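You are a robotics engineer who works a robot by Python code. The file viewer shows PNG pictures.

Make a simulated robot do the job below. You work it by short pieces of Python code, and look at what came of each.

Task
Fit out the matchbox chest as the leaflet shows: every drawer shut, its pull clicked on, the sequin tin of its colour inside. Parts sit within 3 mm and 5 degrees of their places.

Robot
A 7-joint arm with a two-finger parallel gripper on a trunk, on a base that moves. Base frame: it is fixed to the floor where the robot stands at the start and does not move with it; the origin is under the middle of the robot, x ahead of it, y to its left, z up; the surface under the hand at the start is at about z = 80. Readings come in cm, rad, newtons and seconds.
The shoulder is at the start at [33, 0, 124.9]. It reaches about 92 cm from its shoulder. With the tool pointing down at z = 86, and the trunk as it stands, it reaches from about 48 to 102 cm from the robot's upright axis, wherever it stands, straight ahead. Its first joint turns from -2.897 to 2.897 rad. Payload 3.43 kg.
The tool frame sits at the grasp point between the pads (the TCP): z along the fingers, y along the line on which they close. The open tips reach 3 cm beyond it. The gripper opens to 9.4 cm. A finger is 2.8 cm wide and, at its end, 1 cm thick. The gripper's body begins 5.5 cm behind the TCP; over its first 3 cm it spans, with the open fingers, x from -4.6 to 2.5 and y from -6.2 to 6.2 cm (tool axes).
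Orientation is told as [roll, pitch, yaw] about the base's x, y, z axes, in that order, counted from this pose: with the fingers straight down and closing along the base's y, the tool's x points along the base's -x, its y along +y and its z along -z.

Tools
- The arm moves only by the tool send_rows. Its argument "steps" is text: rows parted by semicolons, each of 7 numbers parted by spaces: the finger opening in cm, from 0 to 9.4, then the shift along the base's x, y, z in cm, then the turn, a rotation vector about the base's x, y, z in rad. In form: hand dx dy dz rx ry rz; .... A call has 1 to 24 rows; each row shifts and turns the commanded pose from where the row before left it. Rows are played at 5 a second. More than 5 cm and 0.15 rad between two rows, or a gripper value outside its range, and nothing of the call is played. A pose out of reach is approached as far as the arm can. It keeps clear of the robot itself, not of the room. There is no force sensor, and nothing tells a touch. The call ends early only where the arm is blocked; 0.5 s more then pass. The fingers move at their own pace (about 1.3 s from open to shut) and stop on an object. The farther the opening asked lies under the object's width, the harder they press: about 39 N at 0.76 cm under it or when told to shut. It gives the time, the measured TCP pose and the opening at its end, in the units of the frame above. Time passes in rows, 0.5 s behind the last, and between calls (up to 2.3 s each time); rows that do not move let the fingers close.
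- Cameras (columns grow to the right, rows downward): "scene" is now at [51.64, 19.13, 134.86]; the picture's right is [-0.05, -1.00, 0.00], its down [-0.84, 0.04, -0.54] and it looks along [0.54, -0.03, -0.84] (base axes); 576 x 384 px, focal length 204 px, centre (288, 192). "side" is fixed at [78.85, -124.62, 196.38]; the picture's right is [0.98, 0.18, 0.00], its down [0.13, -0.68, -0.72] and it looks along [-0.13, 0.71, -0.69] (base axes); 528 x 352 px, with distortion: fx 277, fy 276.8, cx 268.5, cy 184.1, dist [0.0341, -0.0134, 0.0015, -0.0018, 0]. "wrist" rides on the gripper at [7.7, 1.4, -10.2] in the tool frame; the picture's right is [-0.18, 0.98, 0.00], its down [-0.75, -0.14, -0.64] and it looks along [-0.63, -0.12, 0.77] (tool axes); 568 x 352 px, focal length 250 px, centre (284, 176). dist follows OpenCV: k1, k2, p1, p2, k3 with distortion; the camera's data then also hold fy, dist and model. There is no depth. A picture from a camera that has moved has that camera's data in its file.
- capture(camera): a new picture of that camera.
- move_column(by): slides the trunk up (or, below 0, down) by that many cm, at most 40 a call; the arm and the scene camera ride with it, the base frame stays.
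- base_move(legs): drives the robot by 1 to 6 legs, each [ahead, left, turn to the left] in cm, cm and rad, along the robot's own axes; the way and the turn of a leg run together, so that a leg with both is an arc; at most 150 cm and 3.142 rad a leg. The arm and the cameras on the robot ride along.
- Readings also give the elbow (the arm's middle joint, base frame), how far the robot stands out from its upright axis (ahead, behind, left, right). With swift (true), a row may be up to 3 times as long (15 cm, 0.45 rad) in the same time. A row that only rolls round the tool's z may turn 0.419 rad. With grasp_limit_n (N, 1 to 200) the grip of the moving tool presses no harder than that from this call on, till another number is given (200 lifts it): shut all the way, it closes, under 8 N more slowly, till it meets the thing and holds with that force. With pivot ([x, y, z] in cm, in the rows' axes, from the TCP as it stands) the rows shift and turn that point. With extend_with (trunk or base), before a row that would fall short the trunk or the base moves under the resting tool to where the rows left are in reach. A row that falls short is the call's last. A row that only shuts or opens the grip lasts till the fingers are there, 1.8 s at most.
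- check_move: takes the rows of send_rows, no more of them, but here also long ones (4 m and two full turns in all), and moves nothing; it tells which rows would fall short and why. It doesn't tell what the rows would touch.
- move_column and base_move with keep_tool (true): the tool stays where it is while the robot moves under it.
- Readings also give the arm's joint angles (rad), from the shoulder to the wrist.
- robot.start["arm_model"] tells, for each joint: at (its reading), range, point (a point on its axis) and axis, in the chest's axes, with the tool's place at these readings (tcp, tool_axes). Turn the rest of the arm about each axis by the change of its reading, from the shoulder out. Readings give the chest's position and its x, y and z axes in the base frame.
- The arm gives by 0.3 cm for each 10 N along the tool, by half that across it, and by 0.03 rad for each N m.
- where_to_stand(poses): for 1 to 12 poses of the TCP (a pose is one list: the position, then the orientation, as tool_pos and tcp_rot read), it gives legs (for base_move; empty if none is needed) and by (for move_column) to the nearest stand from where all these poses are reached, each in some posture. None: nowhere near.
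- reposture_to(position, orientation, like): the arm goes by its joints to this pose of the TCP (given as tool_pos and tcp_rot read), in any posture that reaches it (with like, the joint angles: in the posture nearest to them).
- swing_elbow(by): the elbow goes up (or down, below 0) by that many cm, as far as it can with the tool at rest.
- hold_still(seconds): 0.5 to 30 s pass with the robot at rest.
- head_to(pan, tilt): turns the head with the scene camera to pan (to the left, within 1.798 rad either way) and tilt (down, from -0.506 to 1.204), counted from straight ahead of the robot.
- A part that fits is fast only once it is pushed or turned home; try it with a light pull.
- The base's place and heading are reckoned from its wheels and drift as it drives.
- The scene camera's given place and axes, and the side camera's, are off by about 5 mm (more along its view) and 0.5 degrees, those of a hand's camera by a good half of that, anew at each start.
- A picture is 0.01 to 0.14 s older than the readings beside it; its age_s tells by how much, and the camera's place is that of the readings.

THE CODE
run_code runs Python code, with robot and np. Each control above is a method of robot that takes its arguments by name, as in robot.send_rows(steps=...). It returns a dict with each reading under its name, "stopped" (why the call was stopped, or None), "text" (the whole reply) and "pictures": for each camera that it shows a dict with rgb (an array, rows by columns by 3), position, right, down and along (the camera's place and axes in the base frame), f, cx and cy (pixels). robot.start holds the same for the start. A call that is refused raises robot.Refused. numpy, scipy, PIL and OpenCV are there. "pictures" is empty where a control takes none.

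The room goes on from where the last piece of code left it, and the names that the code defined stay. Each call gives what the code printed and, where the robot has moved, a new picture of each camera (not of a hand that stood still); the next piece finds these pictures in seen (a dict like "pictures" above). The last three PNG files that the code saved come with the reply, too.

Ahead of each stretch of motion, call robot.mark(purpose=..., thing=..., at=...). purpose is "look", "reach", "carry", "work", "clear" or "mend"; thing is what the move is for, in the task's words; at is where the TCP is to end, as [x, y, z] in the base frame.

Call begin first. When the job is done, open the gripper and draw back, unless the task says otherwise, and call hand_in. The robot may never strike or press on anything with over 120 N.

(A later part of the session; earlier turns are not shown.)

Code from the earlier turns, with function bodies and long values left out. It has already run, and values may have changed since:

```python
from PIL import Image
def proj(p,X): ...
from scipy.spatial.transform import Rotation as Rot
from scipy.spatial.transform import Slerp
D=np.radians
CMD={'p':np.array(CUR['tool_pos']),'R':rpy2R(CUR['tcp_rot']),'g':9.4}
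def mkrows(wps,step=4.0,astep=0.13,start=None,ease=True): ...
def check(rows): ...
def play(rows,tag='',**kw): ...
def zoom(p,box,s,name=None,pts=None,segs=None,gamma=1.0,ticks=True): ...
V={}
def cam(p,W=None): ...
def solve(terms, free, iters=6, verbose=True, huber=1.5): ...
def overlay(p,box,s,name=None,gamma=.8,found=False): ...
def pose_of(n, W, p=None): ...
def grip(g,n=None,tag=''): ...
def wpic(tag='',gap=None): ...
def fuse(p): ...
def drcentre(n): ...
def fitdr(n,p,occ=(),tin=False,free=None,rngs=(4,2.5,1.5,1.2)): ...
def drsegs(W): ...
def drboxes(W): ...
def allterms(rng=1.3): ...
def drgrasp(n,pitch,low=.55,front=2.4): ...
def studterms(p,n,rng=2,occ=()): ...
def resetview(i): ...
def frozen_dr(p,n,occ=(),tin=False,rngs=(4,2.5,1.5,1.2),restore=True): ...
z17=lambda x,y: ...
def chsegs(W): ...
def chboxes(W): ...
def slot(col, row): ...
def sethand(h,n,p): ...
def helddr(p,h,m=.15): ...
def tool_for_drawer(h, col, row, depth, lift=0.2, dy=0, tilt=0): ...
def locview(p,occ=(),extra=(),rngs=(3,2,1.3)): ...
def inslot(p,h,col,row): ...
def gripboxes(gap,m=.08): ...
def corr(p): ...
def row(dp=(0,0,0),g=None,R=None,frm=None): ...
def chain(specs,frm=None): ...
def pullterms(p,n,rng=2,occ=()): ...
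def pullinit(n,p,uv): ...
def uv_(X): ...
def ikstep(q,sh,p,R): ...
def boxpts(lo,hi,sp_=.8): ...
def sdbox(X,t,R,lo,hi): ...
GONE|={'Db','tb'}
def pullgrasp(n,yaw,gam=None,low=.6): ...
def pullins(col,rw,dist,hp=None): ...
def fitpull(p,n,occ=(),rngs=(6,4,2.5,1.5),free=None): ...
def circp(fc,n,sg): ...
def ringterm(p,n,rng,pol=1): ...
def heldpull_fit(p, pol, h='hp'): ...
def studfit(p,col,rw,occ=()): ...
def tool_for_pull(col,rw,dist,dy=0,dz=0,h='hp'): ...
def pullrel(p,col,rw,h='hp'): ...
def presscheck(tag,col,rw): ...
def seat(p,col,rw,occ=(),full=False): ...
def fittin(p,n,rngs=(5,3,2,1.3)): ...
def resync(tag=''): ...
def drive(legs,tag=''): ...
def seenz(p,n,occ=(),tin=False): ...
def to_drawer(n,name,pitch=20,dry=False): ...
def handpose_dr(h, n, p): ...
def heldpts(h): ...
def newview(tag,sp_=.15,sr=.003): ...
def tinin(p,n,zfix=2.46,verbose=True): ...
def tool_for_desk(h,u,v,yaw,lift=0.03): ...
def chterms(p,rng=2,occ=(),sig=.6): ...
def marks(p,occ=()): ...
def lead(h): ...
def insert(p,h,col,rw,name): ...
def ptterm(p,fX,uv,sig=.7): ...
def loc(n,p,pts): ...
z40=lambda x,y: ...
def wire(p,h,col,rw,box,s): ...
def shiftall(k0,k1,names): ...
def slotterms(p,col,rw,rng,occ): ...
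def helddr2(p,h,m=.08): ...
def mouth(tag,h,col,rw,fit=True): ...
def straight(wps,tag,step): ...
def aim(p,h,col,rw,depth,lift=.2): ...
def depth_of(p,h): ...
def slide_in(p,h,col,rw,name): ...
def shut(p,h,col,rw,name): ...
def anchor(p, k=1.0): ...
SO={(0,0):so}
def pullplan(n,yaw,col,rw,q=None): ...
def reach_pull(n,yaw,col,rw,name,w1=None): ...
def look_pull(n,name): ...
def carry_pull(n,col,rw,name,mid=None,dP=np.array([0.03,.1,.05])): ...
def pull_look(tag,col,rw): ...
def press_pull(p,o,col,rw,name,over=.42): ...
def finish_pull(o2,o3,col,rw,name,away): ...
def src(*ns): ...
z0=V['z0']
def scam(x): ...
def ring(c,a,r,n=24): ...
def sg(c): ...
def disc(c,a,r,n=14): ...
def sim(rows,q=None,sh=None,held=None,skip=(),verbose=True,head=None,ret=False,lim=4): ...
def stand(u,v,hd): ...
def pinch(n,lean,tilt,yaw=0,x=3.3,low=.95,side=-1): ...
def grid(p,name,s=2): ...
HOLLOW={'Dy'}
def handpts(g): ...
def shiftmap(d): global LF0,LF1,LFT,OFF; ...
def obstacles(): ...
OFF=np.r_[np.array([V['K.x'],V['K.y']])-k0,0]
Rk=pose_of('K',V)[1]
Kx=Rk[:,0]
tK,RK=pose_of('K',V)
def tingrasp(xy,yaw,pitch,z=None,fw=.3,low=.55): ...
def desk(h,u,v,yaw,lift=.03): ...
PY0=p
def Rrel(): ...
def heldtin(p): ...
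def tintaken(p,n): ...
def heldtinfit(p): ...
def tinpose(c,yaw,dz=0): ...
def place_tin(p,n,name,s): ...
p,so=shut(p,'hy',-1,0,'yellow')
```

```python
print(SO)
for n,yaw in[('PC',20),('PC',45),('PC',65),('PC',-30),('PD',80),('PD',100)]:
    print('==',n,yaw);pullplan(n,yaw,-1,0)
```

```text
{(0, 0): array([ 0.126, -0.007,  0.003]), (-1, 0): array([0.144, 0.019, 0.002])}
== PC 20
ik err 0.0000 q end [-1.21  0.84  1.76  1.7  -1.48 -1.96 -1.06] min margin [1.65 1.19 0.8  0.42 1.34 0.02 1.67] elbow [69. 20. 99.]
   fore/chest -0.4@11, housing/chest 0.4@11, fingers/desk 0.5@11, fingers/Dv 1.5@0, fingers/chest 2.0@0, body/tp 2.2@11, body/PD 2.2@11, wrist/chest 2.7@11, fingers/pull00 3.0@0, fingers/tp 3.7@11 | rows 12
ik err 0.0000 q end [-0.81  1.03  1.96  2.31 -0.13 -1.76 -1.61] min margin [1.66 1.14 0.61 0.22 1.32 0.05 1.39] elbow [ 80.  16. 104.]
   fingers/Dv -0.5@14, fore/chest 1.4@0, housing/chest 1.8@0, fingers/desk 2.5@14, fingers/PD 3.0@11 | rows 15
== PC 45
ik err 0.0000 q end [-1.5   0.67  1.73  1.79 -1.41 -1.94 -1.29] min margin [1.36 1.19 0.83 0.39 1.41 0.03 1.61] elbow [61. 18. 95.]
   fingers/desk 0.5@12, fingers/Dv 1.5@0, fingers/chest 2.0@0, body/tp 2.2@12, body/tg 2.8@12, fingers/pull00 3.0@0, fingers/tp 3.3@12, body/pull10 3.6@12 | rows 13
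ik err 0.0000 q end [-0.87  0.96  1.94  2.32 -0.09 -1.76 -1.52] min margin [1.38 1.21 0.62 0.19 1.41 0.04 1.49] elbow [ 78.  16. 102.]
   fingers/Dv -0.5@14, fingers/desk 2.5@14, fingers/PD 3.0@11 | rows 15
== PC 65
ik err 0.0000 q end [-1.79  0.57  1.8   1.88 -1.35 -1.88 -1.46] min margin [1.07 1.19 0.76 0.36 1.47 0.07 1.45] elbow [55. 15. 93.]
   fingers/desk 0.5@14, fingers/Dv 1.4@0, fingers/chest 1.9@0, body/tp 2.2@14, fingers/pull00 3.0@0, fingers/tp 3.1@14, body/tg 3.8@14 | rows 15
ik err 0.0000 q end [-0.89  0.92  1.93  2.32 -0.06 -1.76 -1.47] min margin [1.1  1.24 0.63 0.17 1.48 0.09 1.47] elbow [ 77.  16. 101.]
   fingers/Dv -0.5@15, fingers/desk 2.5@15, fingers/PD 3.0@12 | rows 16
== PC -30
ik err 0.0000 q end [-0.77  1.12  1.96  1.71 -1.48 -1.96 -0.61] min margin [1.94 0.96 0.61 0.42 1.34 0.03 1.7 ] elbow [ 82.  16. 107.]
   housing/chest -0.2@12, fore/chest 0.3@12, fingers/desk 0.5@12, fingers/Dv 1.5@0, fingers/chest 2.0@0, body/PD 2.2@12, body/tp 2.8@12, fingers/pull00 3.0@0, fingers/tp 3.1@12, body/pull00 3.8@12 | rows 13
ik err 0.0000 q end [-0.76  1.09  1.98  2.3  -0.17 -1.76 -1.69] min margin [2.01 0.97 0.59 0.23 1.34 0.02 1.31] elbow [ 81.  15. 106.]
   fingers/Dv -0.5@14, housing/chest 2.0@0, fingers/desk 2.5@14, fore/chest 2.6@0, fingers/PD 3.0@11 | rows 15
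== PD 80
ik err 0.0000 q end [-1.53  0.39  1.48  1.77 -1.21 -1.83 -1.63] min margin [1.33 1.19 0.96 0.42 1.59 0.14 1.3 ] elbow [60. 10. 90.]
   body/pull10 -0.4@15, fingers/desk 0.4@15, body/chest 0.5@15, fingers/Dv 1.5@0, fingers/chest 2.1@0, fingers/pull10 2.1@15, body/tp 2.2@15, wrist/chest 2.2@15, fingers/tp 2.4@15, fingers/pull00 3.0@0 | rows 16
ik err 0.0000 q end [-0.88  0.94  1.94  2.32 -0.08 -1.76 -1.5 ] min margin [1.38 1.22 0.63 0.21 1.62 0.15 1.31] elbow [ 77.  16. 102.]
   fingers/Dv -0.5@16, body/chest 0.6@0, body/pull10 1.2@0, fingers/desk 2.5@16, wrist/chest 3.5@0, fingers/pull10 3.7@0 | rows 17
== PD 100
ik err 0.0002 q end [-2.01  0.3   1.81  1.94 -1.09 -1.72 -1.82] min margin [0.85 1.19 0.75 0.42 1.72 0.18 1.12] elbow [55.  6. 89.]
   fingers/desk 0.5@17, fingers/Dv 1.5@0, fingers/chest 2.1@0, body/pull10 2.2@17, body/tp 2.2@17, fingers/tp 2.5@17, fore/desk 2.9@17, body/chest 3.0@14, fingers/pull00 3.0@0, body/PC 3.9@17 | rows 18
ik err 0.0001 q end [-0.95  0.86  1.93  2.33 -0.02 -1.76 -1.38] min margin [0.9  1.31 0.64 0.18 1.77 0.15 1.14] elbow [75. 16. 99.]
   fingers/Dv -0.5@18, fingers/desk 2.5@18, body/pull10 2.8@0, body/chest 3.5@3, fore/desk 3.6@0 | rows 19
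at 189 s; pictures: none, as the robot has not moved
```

```python
HOLLOW.add('Dv')
I,RI=pullins(-1,0,1.15)
for d in([0,0,0],[-.8,0,.15],[-1.6,0,.9],[-2.2,1,2]):sim([dict(p=I+Rk@d,R=RI,g=1.7)],lim=2)
w1=pullplan('PC',45,-1,0);w1[0]=(CMD['p']-3.2*Kx+[0,0,2.2],None,3.3);sim(mkrows(w1,3.5),skip=['PC'])
p=reach_pull('PC',45,-1,0,'yellow',w1)
```

```text
ik err 0.0000 q end [-0.87  0.97  1.9   2.27 -0.11 -1.71 -1.48] min margin [1.99 1.2  0.67 0.3  2.75 0.3  1.52] elbow [ 78.  16. 103.]
   fingers/Dvback 0.4@0, fingers/Dvnear 0.8@0, fingers/chest 1.7@0 | rows 1
ik err 0.0000 q end [-0.87  0.96  1.91  2.29 -0.11 -1.73 -1.49] min margin [2.   1.2  0.66 0.28 2.75 0.28 1.51] elbow [ 78.  16. 102.]
   fingers/Dvback 0.1@0, fingers/Dvnear 0.9@0 | rows 1
ik err 0.0000 q end [-0.86  0.97  1.91  2.32 -0.11 -1.77 -1.5 ] min margin [2.   1.19 0.66 0.25 2.75 0.24 1.5 ] elbow [ 78.  16. 103.]
   fingers/Dvback 0.4@0, fingers/Dvnear 1.6@0 | rows 1
ik err 0.0000 q end [-0.89  0.99  1.91  2.37 -0.13 -1.79 -1.5 ] min margin [1.98 1.18 0.66 0.2  2.73 0.22 1.5 ] elbow [ 78.  17. 103.]
   fingers/Dvback 1.6@0 | rows 1
ik err 0.0000 q end [-1.5   0.67  1.73  1.79 -1.41 -1.94 -1.29] min margin [1.36 1.19 0.83 0.39 1.41 0.03 1.61] elbow [61. 18. 95.]
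   fingers/desk 0.5@12, fingers/Dvback 1.7@0, fingers/Dvnear 1.8@0, fingers/chest 2.0@0, body/tp 2.2@12, body/tg 2.8@12, fingers/pull00 3.0@0, fingers/Dvfar 3.2@1, fingers/tp 3.3@12, body/pull10 3.6@12 | rows 13
ik err 0.0000 q end [-0.87  0.96  1.94  2.32 -0.09 -1.76 -1.52] min margin [1.38 1.21 0.62 0.19 1.41 0.04 1.49] elbow [ 78.  16. 102.]
   fingers/Dvback -0.1@14, fingers/Dvfar 0.7@12, fingers/Dvnear 1.6@14, fingers/Dvfloor 2.1@14, fingers/desk 2.5@14, fingers/PD 3.0@11 | rows 15
ik err 0.0000 q end [-1.5   0.67  1.73  1.79 -1.41 -1.94 -1.29] min margin [1.36 1.18 0.83 0.4  1.41 0.03 1.61] elbow [61. 18. 95.]
   fingers/desk 0.5@12, fingers/chest 1.8@0, fingers/Dvback 2.0@0, fingers/Dvnear 2.1@0, body/tp 2.2@12, body/tg 2.8@12, fingers/pull00 3.1@0, fingers/tp 3.3@12, fingers/Dvfar 3.5@2, body/pull10 3.6@12 | rows 13
t 192.1 pos [81.11, -4.97, 84.55] rot [-0.001, 0.788, 0.785] gap 3.28 stopped None 
 q [-1.431, 0.892, 1.885, 1.78, -1.597, -1.686, -1.304] elbow [63.73, 23.25, 100.4] base [23.09, -3.27, -0.018] chest [55.83, -4.25, 124.56]
 err [0.106 0.054 0.083] [-0.002  0.001  0.   ] rows 13
pic 94 camtool [  7.864   1.454 -10.048] fused-cmd [0.027 0.045 0.037] [-0.001  0.001 -0.001]
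PC 50 0.36 [80.204 -5.824] -> 80.26224180735356 -6.198281891255781
hp.x=-1.555(0.007)  hp.y=-0.318(0.015)  hp.z=3.536(0.008)  hp.a=-0.955(0.000)  hp.b=-0.525(0.000)  hp.c=0.617(0.000)
at 192 s; pictures: scene, wrist, side, a.png
```

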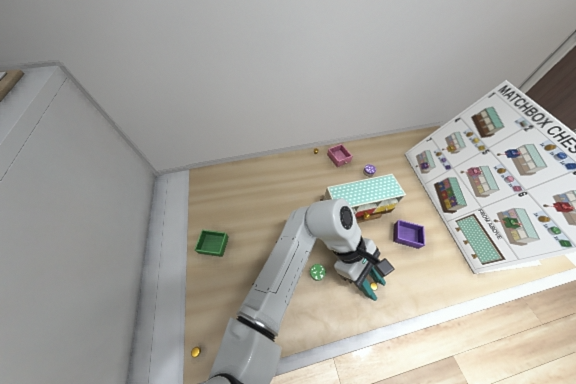

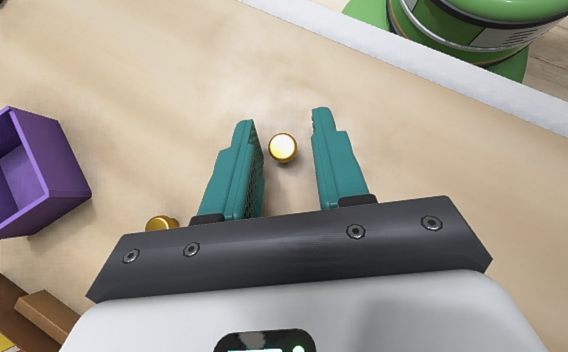

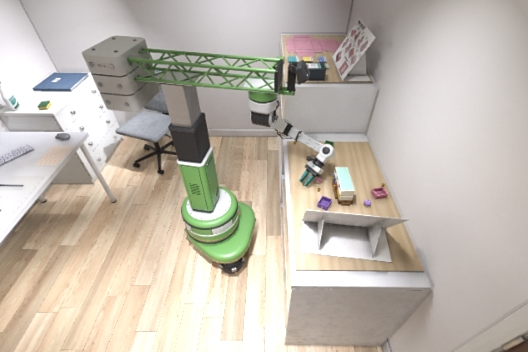

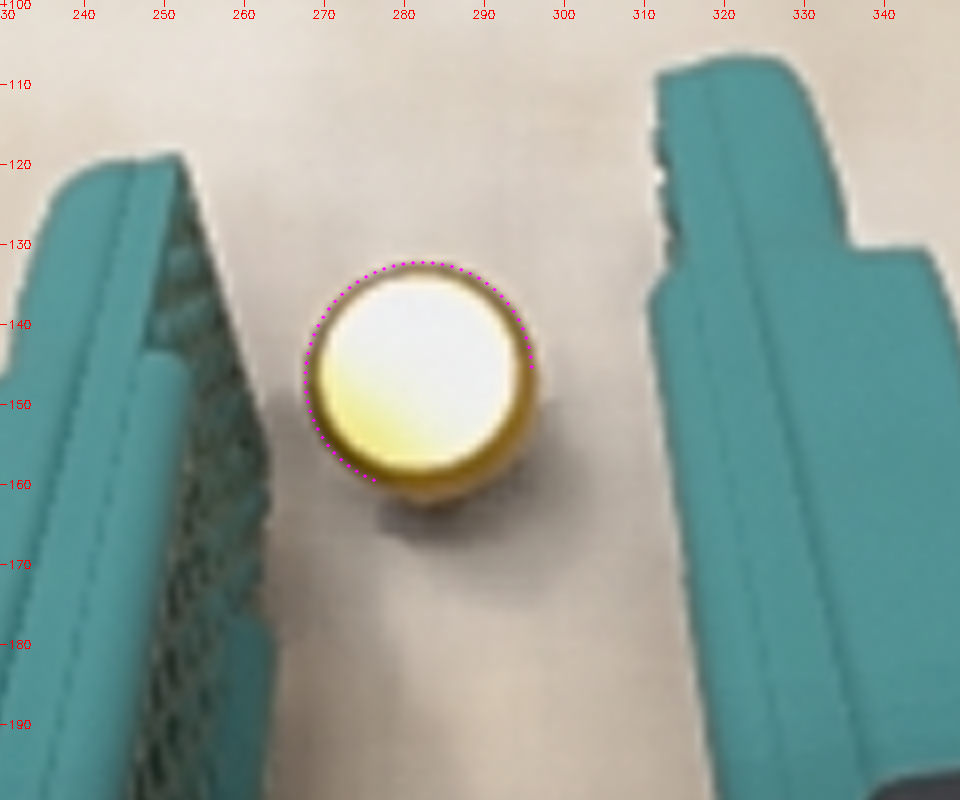

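```python
def centre_on_pull(p,n,name,fwd=.1):
    R=CMD['R'];h=np.array([V['hp.x'],V['hp.y'],V['hp.z']])-[-1.718,0,3.318];d=R@h;e=R[:,2].copy();e[2]=0;e/=np.linalg.norm(e);d=d-e*fwd;d[2]=0
    if np.linalg.norm(d)>.2:play(chain([(d,CMD['g'])]),name+'pull1b');p=look_pull(n,name)
    return p
def grip_pull(n,name):
    grip(0,30);p=wpic(name+'pull2');GONE.add(n);heldpull_fit(p,1);overlay(p,(255,120,325,180),10,'b.png',gamma=.8)
    assert abs(p['gap']-1.6)<.12
    return p
p=centre_on_pull(p,'PC','yellow');p=grip_pull('PC','yellow')
G=CMD['p'].copy();I,RI=tool_for_pull(-1,0,1.15,dy=SO[(-1,0)][1]);I=I+Rk@[0.05,-.17,.0];Rm=Slerp([0,1],Rot.from_matrix([CMD['R'],RI]))
wps=[(G+[0,0,3],None,0),((G+I)/2+[0,0,4.5]-1*Kx,Rm(.5).as_matrix(),0),(I+Rk@[-1.9,.2,2.],RI,0)]
rows=mkrows(wps,3.5);rows+=chain([(Rk@[.6,-.2,-.9],0),(Rk@[.6,0,-.65],0),(Rk@[.45,0,-.35],0),(Rk@[.25,0,-.1],0)],rows[-1])
sim([dict(r,gap=1.7) for r in rows]);print(check(rows))
```

```text
t 192.5 pos [81.25, -5.27, 84.57] rot [-0.001, 0.784, 0.784] gap 3.28 stopped None 
 q [-1.419, 0.901, 1.89, 1.78, -1.602, -1.672, -1.309] elbow [63.83, 23.38, 100.97] base [23.09, -3.27, -0.018] chest [55.82, -4.25, 124.58]
 err [0.141 0.099 0.103] [ 0.    -0.001 -0.001] rows 1
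pic 95 camtool [  7.769   1.569 -10.063] fused-cmd [0.033 0.11  0.033] [ 0.    -0.001 -0.002]
PC 49 0.34 [80.262 -6.198] -> 80.27461663971182 -6.194380111271288
hp.x=-1.637(0.007)  hp.y=-0.049(0.015)  hp.z=3.444(0.008)  hp.a=-0.953(0.000)  hp.b=-0.524(0.000)  hp.c=0.614(0.000)
t 193.9 pos [81.28, -5.28, 84.56] rot [-0.001, 0.787, 0.787] gap 1.62 stopped None 
 q [-1.421, 0.899, 1.89, 1.778, -1.604, -1.67, -1.311] elbow [63.96, 22.91, 100.44] base [23.09, -3.27, -0.018] chest [55.82, -4.25, 124.58]
 err [0.171 0.089 0.093] [-0.002  0.001  0.002] rows 1
pic 96 camtool [  7.761   1.458 -10.077] fused-cmd [0.069 0.089 0.026] [-0.001  0.003  0.002]
22 0.16
hp.x=-1.628(0.007)  hp.y=0.019(0.014)  hp.z=3.453(0.008)  hp.a=-0.953(0.000)  hp.b=-0.524(0.000)  hp.c=0.614(0.000)
ik err 0.0002 q end [-0.71  1.17  1.97  2.24 -0.25 -1.69 -1.74] min margin [1.46 0.99 0.6  0.24 1.23 0.24 1.25] elbow [ 84.  15. 109.]
   fingers/Dvback 0.3@16, fingers/Dvnear 0.7@18, fingers/chest 1.6@18, fingers/Dvfloor 2.3@18, fingers/Dvfar 2.5@12, fingers/desk 2.6@18, fingers/plinth 2.7@18, fingers/pull00 3.6@18, fingers/PD 3.7@10 | rows 19
every row is in reach
at 194 s; pictures: scene, wrist, side, a.png, b.png
```

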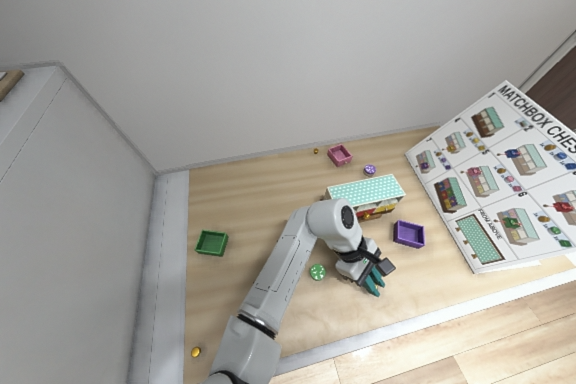

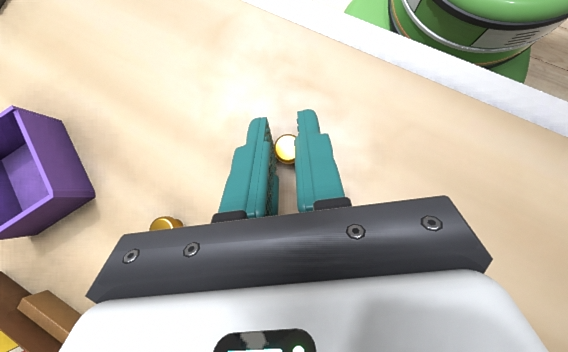

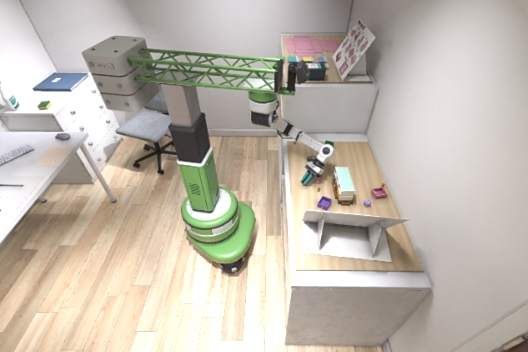

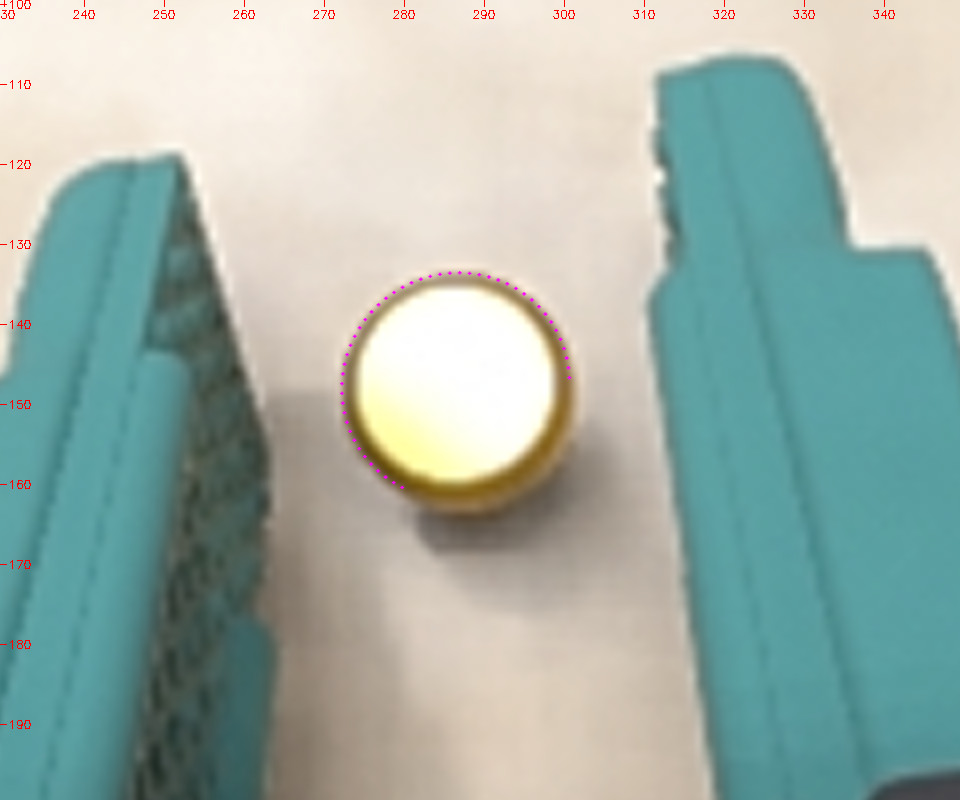

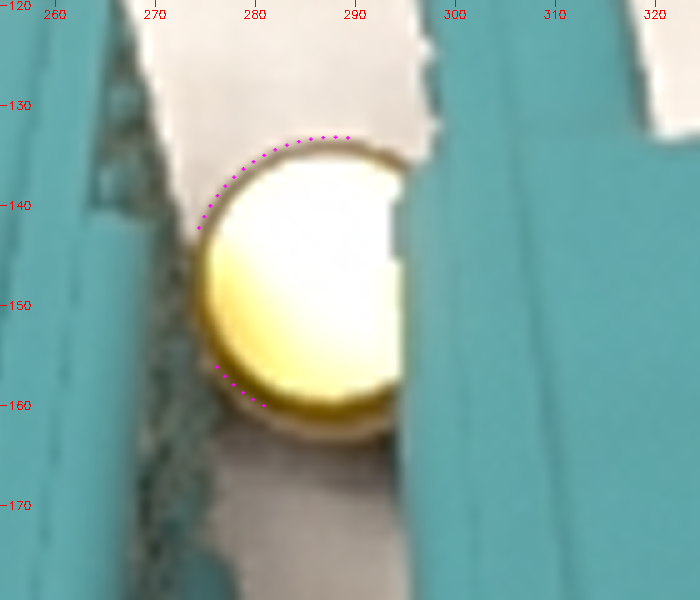

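```python
wps=[(G+[0,0,3],None,0),((G+I)/2+[0,0,4.5]-1*Kx,Rm(.5).as_matrix(),0),(I+Rk@[-1.6,.2,2.],RI,0)]
rows=mkrows(wps,3.5);rows+=chain([(Rk@[.55,-.2,-.8],0),(Rk@[.5,0,-.6],0),(Rk@[.35,0,-.4],0),(Rk@[.2,0,-.15],0)],rows[-1])
sim([dict(r,gap=1.7) for r in rows],lim=2)
robot.mark(purpose='carry',thing='pull for the yellow drawer',at=list(I+1.2*Kx))
play(rows,'ypull3');p,o=pull_look('ypull3',-1,0);print(o)
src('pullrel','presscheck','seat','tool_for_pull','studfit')
```

```text
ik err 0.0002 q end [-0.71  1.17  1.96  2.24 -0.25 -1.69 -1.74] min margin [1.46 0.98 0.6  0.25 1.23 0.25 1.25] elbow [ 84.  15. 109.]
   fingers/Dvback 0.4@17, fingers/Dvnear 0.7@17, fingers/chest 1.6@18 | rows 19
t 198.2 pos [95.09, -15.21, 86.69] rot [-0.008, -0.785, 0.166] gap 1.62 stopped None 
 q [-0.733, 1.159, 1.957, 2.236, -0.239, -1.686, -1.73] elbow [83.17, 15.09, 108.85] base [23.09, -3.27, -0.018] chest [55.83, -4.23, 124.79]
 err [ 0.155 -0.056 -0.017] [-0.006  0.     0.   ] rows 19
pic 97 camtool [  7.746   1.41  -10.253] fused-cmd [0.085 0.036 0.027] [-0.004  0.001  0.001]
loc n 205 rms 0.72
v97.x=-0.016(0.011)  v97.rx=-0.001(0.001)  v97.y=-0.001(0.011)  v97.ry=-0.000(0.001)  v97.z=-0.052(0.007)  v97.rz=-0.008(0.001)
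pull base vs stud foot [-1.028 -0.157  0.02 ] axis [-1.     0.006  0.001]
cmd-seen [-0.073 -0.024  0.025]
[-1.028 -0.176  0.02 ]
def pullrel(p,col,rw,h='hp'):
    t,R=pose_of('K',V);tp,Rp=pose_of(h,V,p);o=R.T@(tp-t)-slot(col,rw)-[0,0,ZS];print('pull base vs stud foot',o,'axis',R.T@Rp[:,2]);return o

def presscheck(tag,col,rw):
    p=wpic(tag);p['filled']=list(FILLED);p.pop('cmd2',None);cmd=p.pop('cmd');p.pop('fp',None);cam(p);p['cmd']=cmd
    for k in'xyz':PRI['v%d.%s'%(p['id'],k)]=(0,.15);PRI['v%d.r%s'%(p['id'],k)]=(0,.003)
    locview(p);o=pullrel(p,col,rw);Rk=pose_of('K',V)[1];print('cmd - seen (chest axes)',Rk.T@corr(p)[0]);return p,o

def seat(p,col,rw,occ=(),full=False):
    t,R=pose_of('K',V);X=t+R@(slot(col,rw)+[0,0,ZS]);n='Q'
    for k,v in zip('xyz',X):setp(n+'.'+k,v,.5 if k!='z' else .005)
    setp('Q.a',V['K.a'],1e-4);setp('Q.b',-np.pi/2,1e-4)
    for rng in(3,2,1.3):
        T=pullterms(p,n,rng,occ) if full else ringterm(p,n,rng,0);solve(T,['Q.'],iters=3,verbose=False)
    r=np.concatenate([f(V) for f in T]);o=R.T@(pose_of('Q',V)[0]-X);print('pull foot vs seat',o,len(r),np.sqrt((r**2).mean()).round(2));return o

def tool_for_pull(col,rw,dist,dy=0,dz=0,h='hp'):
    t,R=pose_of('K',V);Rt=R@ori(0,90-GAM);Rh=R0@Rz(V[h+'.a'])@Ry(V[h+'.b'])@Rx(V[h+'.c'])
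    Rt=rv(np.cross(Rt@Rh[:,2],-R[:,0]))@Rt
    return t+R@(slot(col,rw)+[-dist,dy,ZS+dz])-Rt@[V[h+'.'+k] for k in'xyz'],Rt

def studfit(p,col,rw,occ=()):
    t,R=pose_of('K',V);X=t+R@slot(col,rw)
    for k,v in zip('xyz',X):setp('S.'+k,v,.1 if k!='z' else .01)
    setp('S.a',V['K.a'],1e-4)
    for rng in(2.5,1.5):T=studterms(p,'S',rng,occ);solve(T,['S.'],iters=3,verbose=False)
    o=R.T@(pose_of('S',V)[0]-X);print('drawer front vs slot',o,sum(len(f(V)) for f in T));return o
at 198 s; pictures: scene, wrist, side, a.png
```

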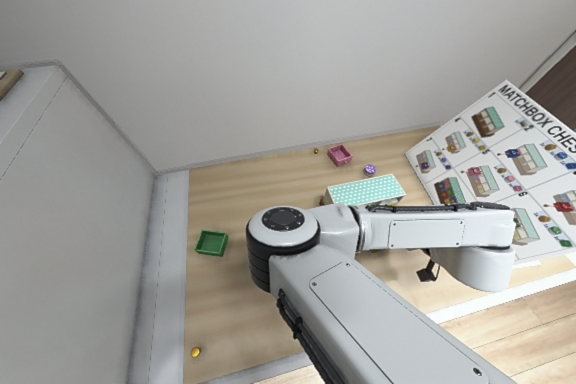

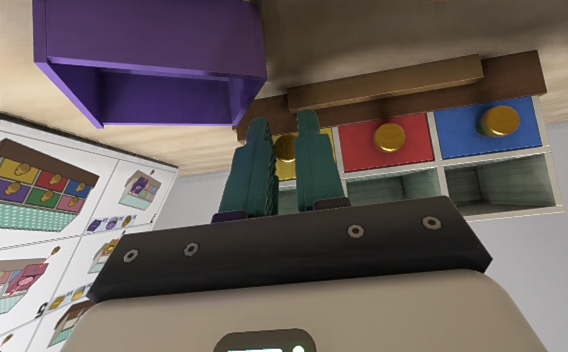

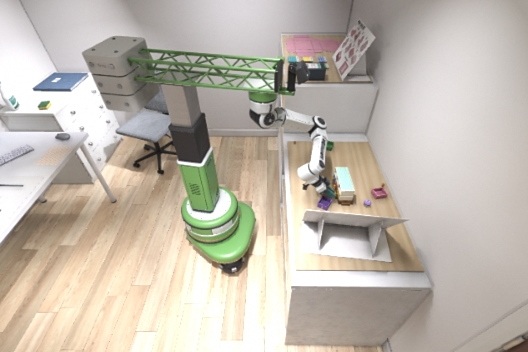

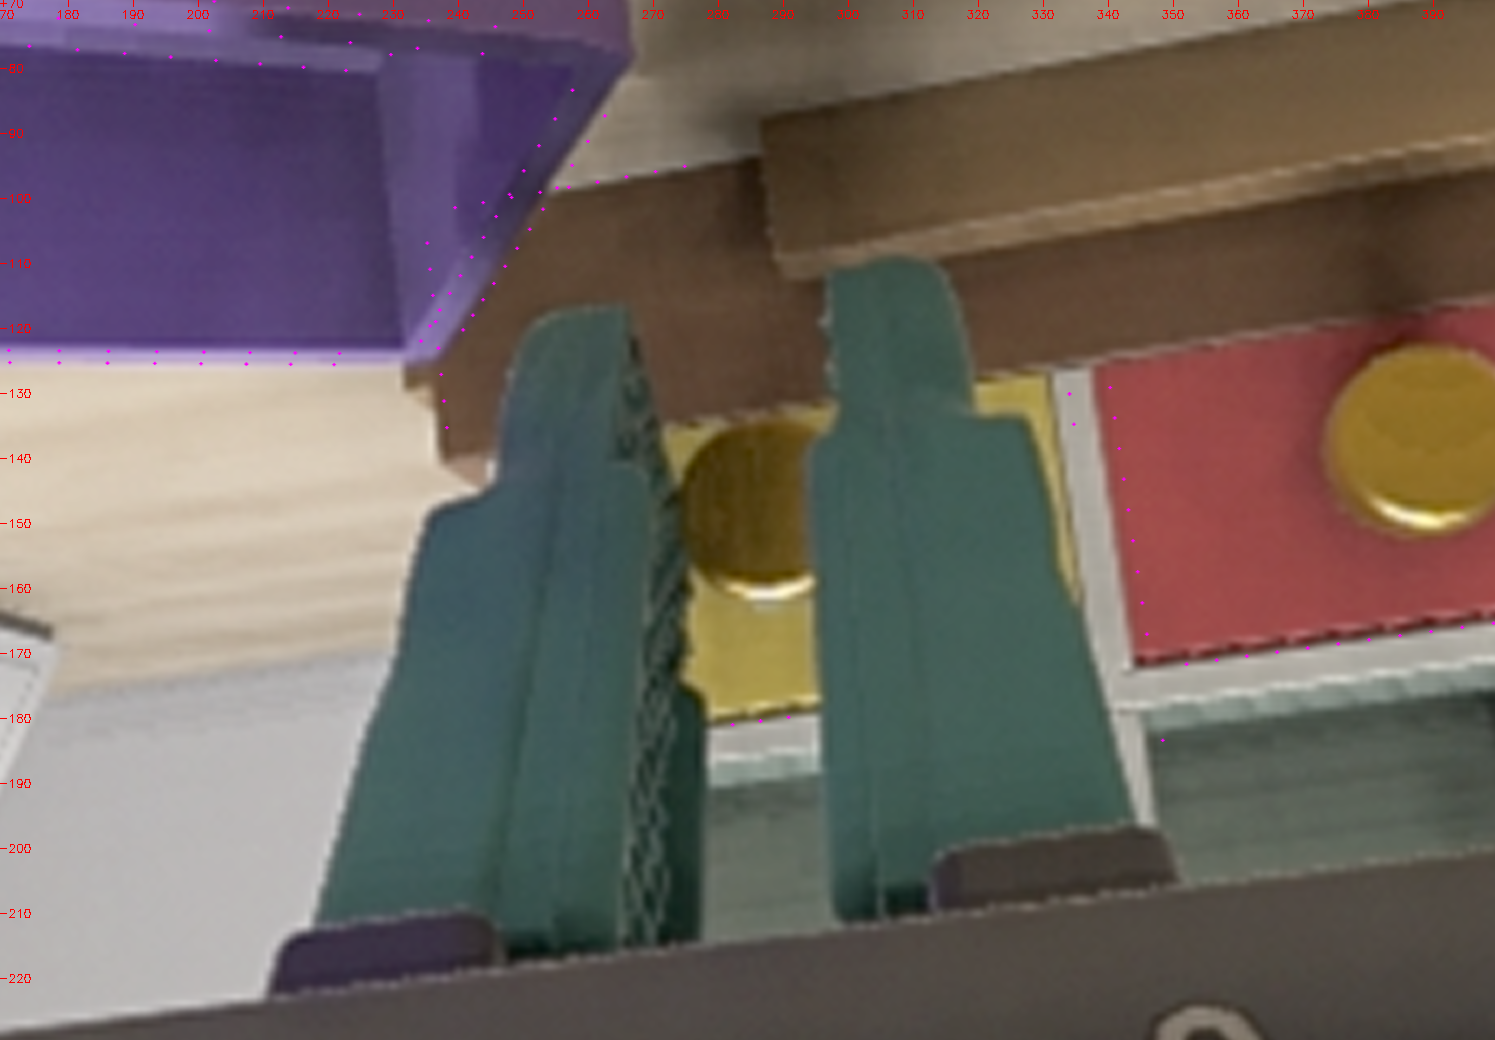

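```python
def bestloc(p,occ=(),extra=(),dys=(-.2,0,.2),dzs=(0,),dxs=(0,)):
    i='v%d.'%p['id'];res=[]
    for dy in dys:
      for dz in dzs:
       for dx in dxs:
        for k in'xyz':V[i+k]=0;V[i+'r'+k]=0
        V[i+'x'],V[i+'y'],V[i+'z']=Rk@[dx,dy,dz]
        for rng in(3,2,1.3):T=chterms(p,rng,occ)+[e(rng) for e in extra];solve(T,[i],iters=3,verbose=False)
        r=np.concatenate([f(V) for f in T]);res.append(((np.abs(r)<1).sum(),len(r),np.sqrt((r**2).mean()).round(2),{k:V[k] for k in V if k.startswith(i)}))
    print([r[:3] for r in res]);V.update(max(res,key=lambda r:r[0])[3]);return locview(p,occ,extra,rngs=(1.5,1.3))
def pull_look(tag,col,rw,p=None):
    p=p or newview(tag,.15,.002);bestloc(p,(),marks(p));o=pullrel(p,col,rw);o[1]-=SO[(col,rw)][1];print('cmd-seen',Rk.T@corr(p)[0])
    overlay(p,(200,80,460,230),5.5,'a.png',gamma=.7);return p,o
p,o=pull_look('ypull3',-1,0,p);print(o)
```

```text
[(np.int64(136), 153, np.float64(0.82)), (np.int64(177), 205, np.float64(0.72)), (np.int64(216), 232, np.float64(0.54))]
loc n 254 rms 0.51
v97.x=-0.157(0.010)  v97.rx=-0.002(0.001)  v97.y=0.110(0.008)  v97.ry=-0.000(0.001)  v97.z=-0.013(0.006)  v97.rz=0.003(0.001)
pull base vs stud foot [-1.15   0.012  0.06 ] axis [-1.    -0.004  0.001]
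cmd-seen [ 0.048 -0.156 -0.015]
[-1.15  -0.007  0.06 ]
at 198 s; pictures: a.png
```

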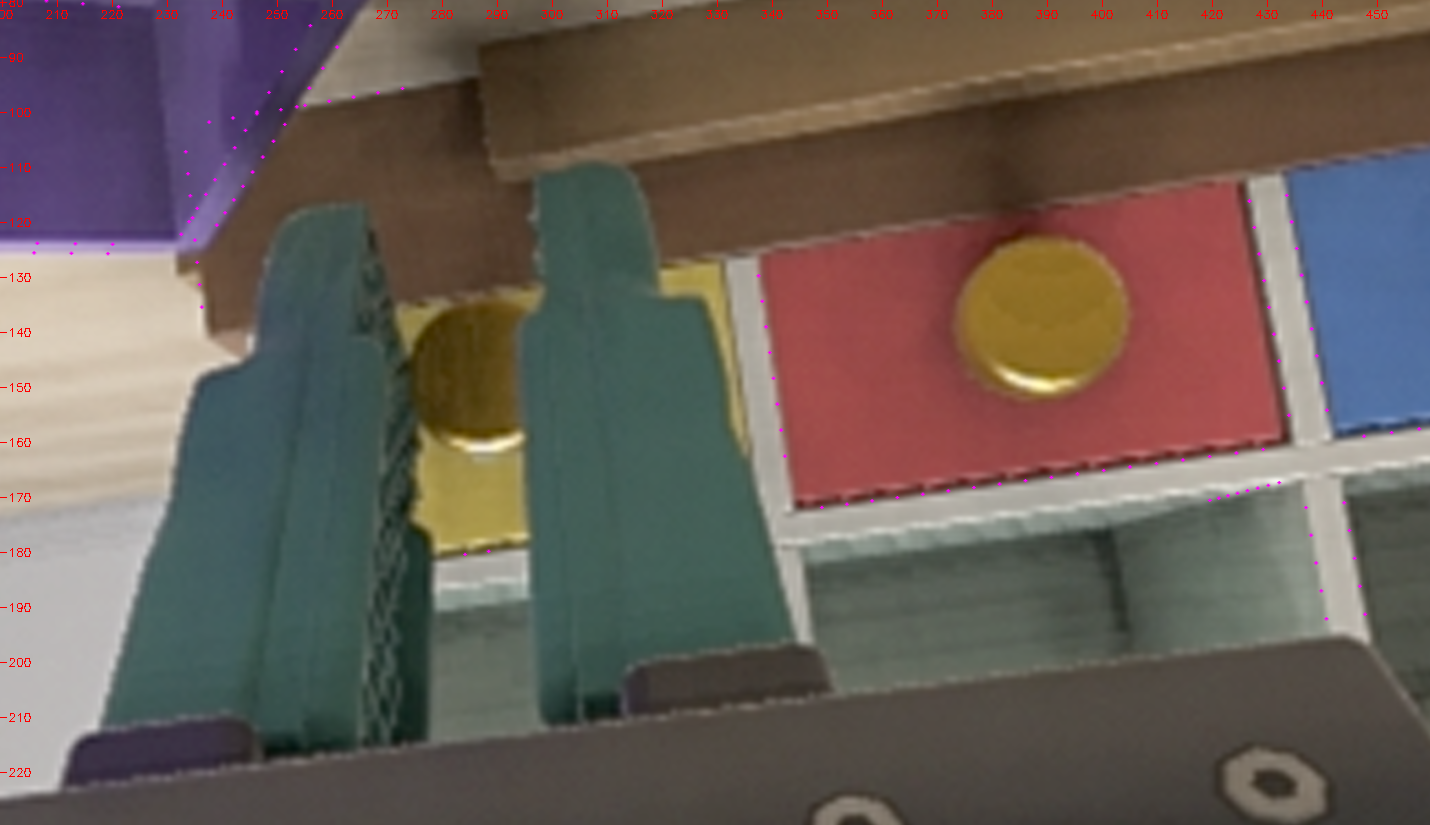

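```python
def reanchor(p,k=1.):
    global OFF,Rk,Kx,tK,RK,z0
    k0=np.array([V['K.x'],V['K.y']]);anchor(p,k);OFF=OFF+np.r_[np.array([V['K.x'],V['K.y']])-k0,0]
    tK,RK=pose_of('K',V);Rk=RK;Kx=Rk[:,0];z0=V['z0']
reanchor(p);o=pullrel(p,-1,0);o[1]-=SO[(-1,0)][1]
o2,o3=press_pull(p,o,-1,0,'yellow')
```

```text
K.x=98.712(0.011)  K.y=-8.117(0.011)  K.a=0.157(0.002)
z0=80.918(0.048)
pull base vs stud foot [-1.15   0.012  0.06 ] axis [-1.    -0.004  0.001]
t 199.4 pos [95.65, -15.12, 86.83] rot [-0.008, -0.787, 0.165] gap 1.62 stopped None 
 q [-0.737, 1.162, 1.95, 2.218, -0.244, -1.667, -1.719] elbow [83.33, 15.17, 108.73] base [23.09, -3.27, -0.018] chest [55.82, -4.23, 124.79]
 err [-0.026 -0.081  0.153] [-0.005 -0.002 -0.001] rows 3
pic 98 camtool [ 7.829  1.416 -9.963] fused-cmd [0.029 0.044 0.039] [-0.005 -0.001  0.001]
loc n 132 rms 0.63
v98.x=0.007(0.024)  v98.rx=0.002(0.001)  v98.y=-0.054(0.011)  v98.ry=-0.003(0.002)  v98.z=-0.080(0.015)  v98.rz=-0.001(0.002)
pull base vs stud foot [-0.426 -0.004  0.004] axis [-1.    -0.004 -0.003]
cmd - seen (chest axes) [-0.058 -0.01   0.014]
t 200.2 pos [96.21, -15.13, 86.74] rot [-0.008, -0.785, 0.166] gap 1.62 stopped None 
 q [-0.731, 1.171, 1.95, 2.203, -0.255, -1.651, -1.723] elbow [83.69, 15.32, 109.04] base [23.08, -3.27, -0.018] chest [55.74, -4.14, 124.89]
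 err [-0.271 -0.218  0.143] [-0.006  0.     0.   ] rows 3
pic 99 camtool [  7.823   1.539 -10.233] fused-cmd [-0.328 -0.014  0.129] [-0.006  0.002  0.001]
loc n 127 rms 0.48
v99.x=-0.030(0.022)  v99.rx=0.001(0.001)  v99.y=-0.030(0.010)  v99.ry=-0.003(0.002)  v99.z=-0.000(0.014)  v99.rz=-0.002(0.001)
pull base vs stud foot [-0.033 -0.007  0.056] axis [-1.    -0.002 -0.   ]
cmd - seen (chest axes) [ 0.36  -0.013 -0.128]
pressed by 0.4494100140671009
t 201.3 pos [95.59, -15.13, 86.86] rot [-0.009, -0.789, 0.167] gap 1.62 stopped None 
 q [-0.733, 1.164, 1.957, 2.22, -0.241, -1.669, -1.728] elbow [83.4, 15.37, 108.7] base [23.09, -3.26, -0.018] chest [55.82, -4.24, 124.89]
 err [ 0.146 -0.054  0.183] [-0.006 -0.004  0.001] rows 3
pic 100 camtool [ 7.832  1.466 -9.989] fused-cmd [0.109 0.06  0.054] [-0.005 -0.003  0.002]
loc n 138 rms 0.62
v100.x=-0.088(0.023)  v100.rx=0.001(0.001)  v100.y=-0.039(0.011)  v100.ry=-0.004(0.002)  v100.z=-0.062(0.015)  v100.rz=-0.002(0.001)
pull base vs stud foot [-0.613  0.03   0.056] axis [-1.    -0.003 -0.006]
cmd - seen (chest axes) [-0.102 -0.046 -0.028]
at 201 s; pictures: scene, wrist, side, a.png
```

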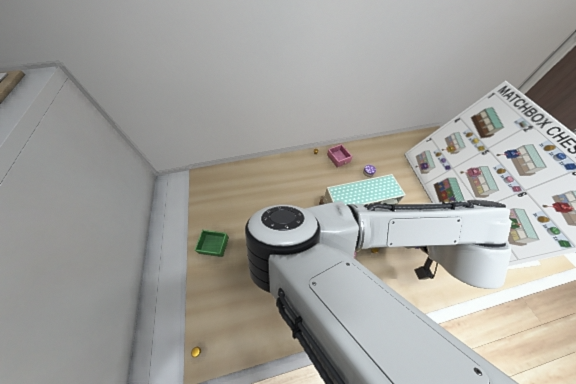

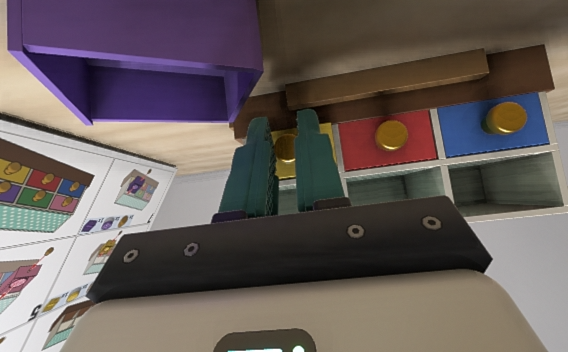

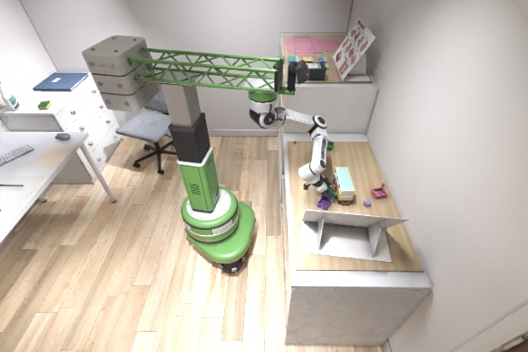

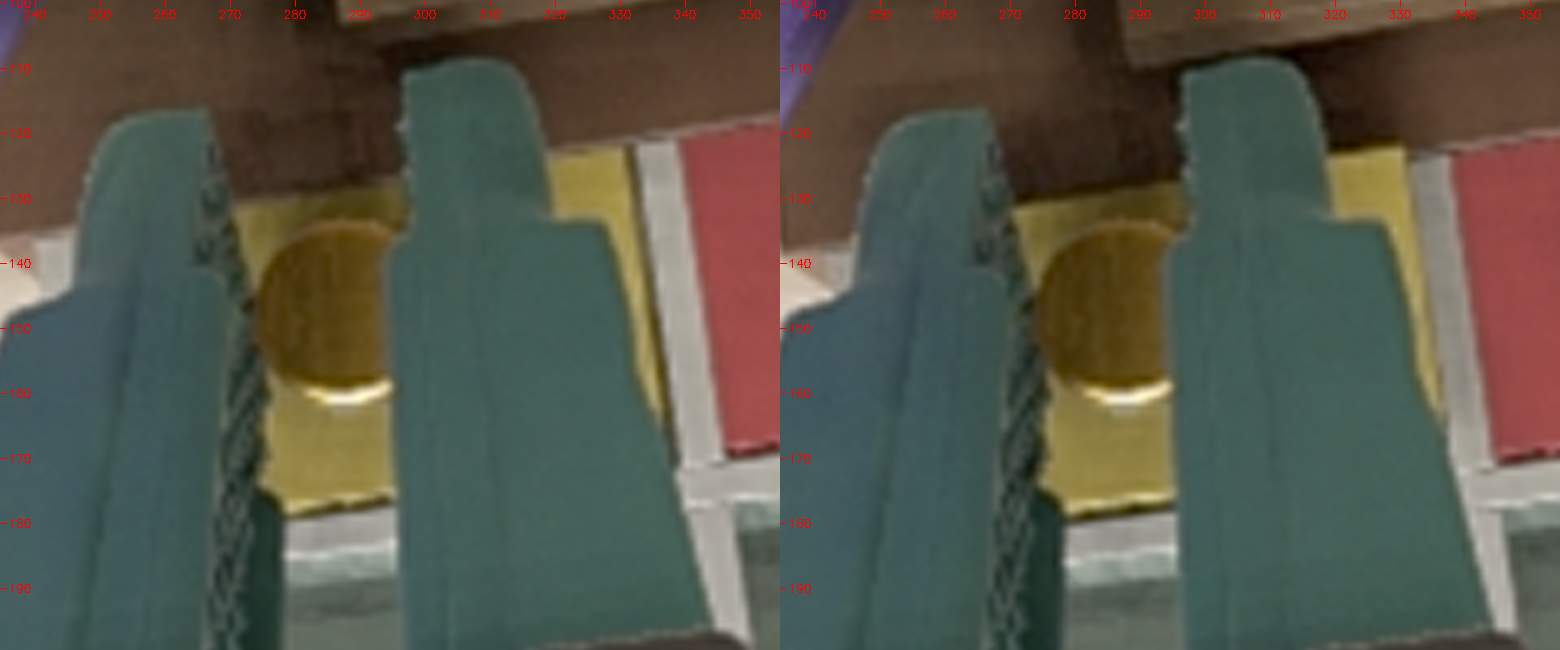

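```python
c=cam(PY0);zoom(PY0,(0,55,190,190),7,'a.png',gamma=.8)
print(V['Dp.x'],V['Dp.y'],V['Dp.a'])
V['Dp.x'],V['Dp.y']=np.array([117.75,-7.5])+OFF[:2];V['Dp.a']=D(24.8)
t,R=pose_of('Dp',V);print(proj(c,t+np.array([[0,-2.9,3.18],[0,2.9,3.18],[6.75,-2.9,3],[6.75,2.9,3],[0,2.9,0],[6.75,2.9,0]])@R.T))
zoom(PY0,(0,55,190,190),7,'a.png',gamma=.8,pts=proj(c,t+np.array([[0,-2.9,3.18],[0,2.9,3.18],[6.75,-2.9,3],[6.75,2.9,3],[0,2.9,0],[6.75,2.9,0]])@R.T))
```

```text
119.68962974708582 -7.196840494075484 0.43833189808067197
[[-79.38  130.868]
 [-37.975  98.94 ]
 [ 45.954 172.745]
 [ 88.476 154.062]
 [ -9.543  62.015]
 [ 99.736 124.445]]
at 201 s; pictures: a.png
```

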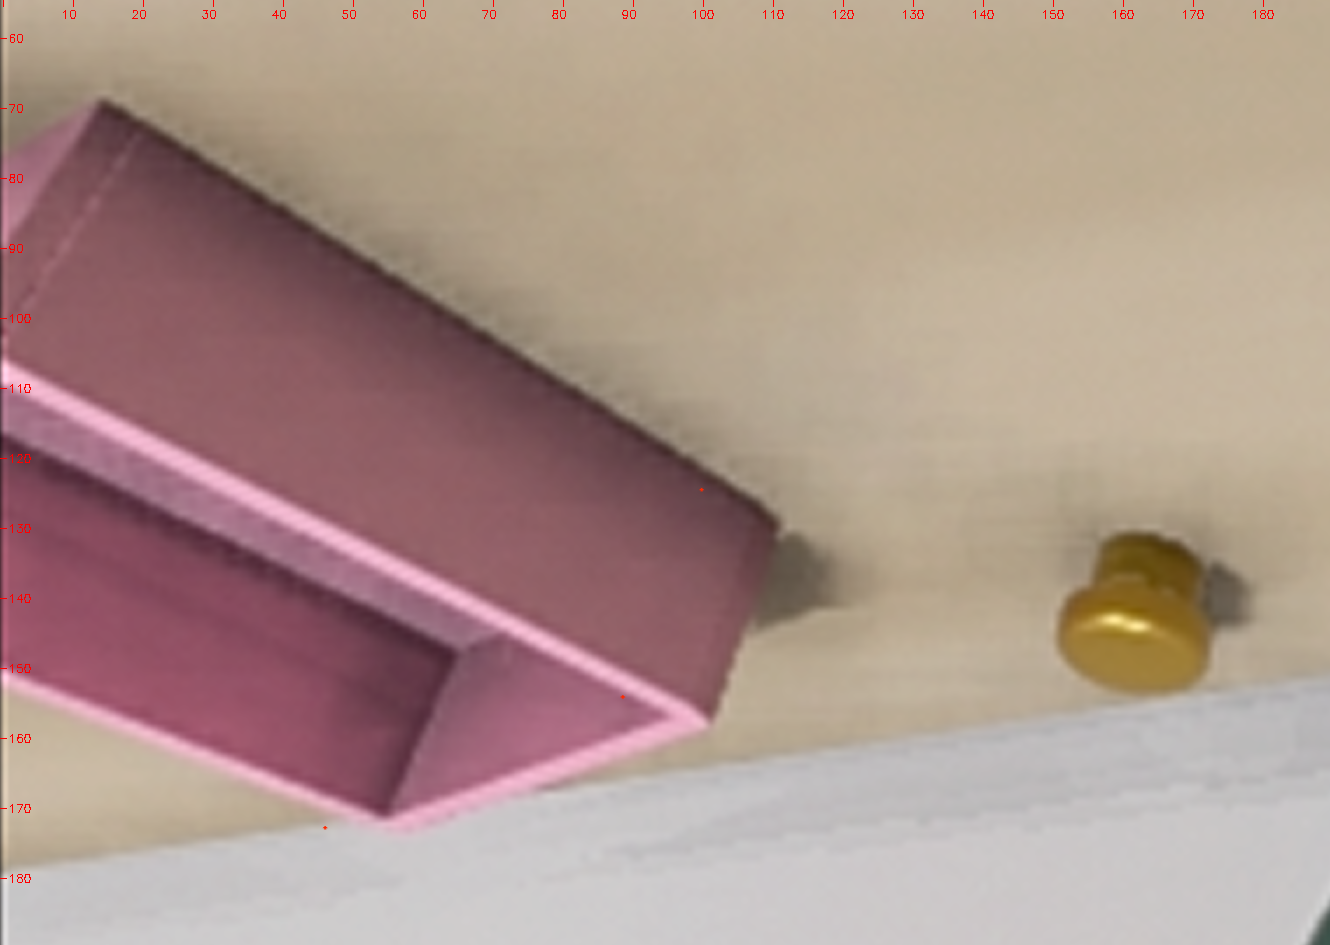

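```python
solve([ptterm(PY0,loc('Dp',PY0,[[0,2.89,0],[6.7,2.85,0],[6.7,2.85,2.965],[6.7,-2.8,2.965]]),[(14,68.5),(111,129),(101.5,158),(56.5,173.5)])],['Dp.']);fitdr('Dp',PY0)
print(uv_(drcentre('Dp')-OFF),np.degrees(V['Dp.a']))
az=np.degrees(V['Dp.a']);p0=CMD['p']+.68*Kx
Gt,Rt=tingrasp((V['tp.x'],V['tp.y']),-25,22);Rm=Slerp([0,1],Rot.from_matrix([CMD['R'],Rt]))
aw=[(p0+Rk@[-1.5,0,1.3],None,3.2),(p0+Rk@[-4.5,5,4],Rm(.35).as_matrix(),4.5),(Gt+[0,0,4],Rt,5)]
r1=mkrows(aw+[(Gt,Rt,5)],3,start=dict(CMD,p=p0,g=2.8));q=sim(r1,skip=['tp'])
Pt,Rp=tingrasp(drcentre('Dp'),az-90,22,V['z0']+.44);Rm=Slerp([0,1],Rot.from_matrix([Rt,Rp]))
w2=[(Gt+[0,0,4],None,0),(Gt+Rk@[3,-1,12],Rm(.3).as_matrix(),0),(Gt+Rk@[18,-5,12.5],Rm(.8).as_matrix(),0),(Pt+[-1,0,6],Rp,0),(Pt+[0,0,3.7],Rp,0),(Pt,Rp,0)]
TINH=boxpts(np.array([-2.4,-1.9,1.2]),np.array([1.9,1.9,4.7]))
r2=mkrows(w2,4,start=r1[-1]);q=sim([dict(r,gap=3.7) for r in r2],q,held=TINH,skip=['tp','Dp'],lim=5)
for pitch in(9,13):
    G,RG=drgrasp('Dp',pitch,low=.7);Rm=Slerp([0,1],Rot.from_matrix([Rp,RG]))
    r3=mkrows([(Pt+[0,0,3.3],None,4),((Pt+G)/2+[0,0,5.5],Rm(.4).as_matrix(),6),(G+[0,0,4.2],RG,7.4),(G,RG,7.4)],2.5,start=r2[-1]);sim(r3,q,skip=['tp','Dp'],lim=5)
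```

```text
n 8 rms 0.33 med 0.24
Dp n 108 rms 0.29
Dp.x=119.919(0.013)  Dp.y=-7.818(0.011)  Dp.a=0.375(0.003)
[118.521 -25.997  80.918] 21.4933187169034
ik err 0.0002 q end [-1.09  1.61  2.24  2.24 -0.75 -0.8  -1.06] min margin [1.74 0.46 0.32 0.13 2.02 0.3  1.28] elbow [ 76.  27. 124.]
   fingers/desk 0.5@8, fingers/Dvback 0.8@0, fingers/Dvnear 0.8@0, fingers/chest 1.8@0, fingers/PD 2.7@8, fingers/pull00 2.7@1, fingers/Dvfar 3.3@1, fingers/Dvfloor 3.4@0, fingers/tg 3.6@8, fingers/plinth 3.7@0 | rows 9
ik err 0.0002 q end [-0.45  1.36  2.05  0.62 -2.25 -0.96  1.25] min margin [1.77 0.08 0.25 0.25 0.61 1.04 1.75] elbow [ 90.   8. 115.]
   held/desk -0.8@13, held/chest 0.8@5, fingers/desk 1.0@13, body/wall 1.9@12, fingers/chest 2.4@4, held/pull10 3.0@0, housing/wall 3.5@11, fore/wall 3.5@12, held/PD 3.7@0, fingers/PD 3.8@0 | rows 14
ik err 0.0000 q end [-0.26  1.6   2.51  0.85 -2.2  -0.83 -0.77] min margin [2.35 0.46 0.05 0.64 0.62 1.04 1.79] elbow [ 92.   3. 123.]
   fingers/desk 0.7@16, body/wall 1.8@2, fingers/tv 3.3@16, cam/chest 3.3@16, fore/wall 3.4@1, housing/wall 3.4@1, fingers/wall 3.7@2, wrist/wall 4.3@0, fingers/upstand 4.9@1 | rows 17
ik err 0.0000 q end [-0.26  1.64  2.54  0.93 -2.12 -0.75 -0.88] min margin [2.34 0.43 0.03 0.64 0.62 1.04 1.79] elbow [ 92.   3. 124.]
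   fingers/desk 0.7@16, body/wall 1.9@2, cam/chest 2.2@16, fingers/tv 3.2@16, fore/wall 3.4@1, housing/wall 3.5@1, fingers/wall 3.7@2, wrist/wall 4.3@0, fingers/upstand 4.9@1 | rows 17
at 201 s; pictures: none, as the robot has not moved
```

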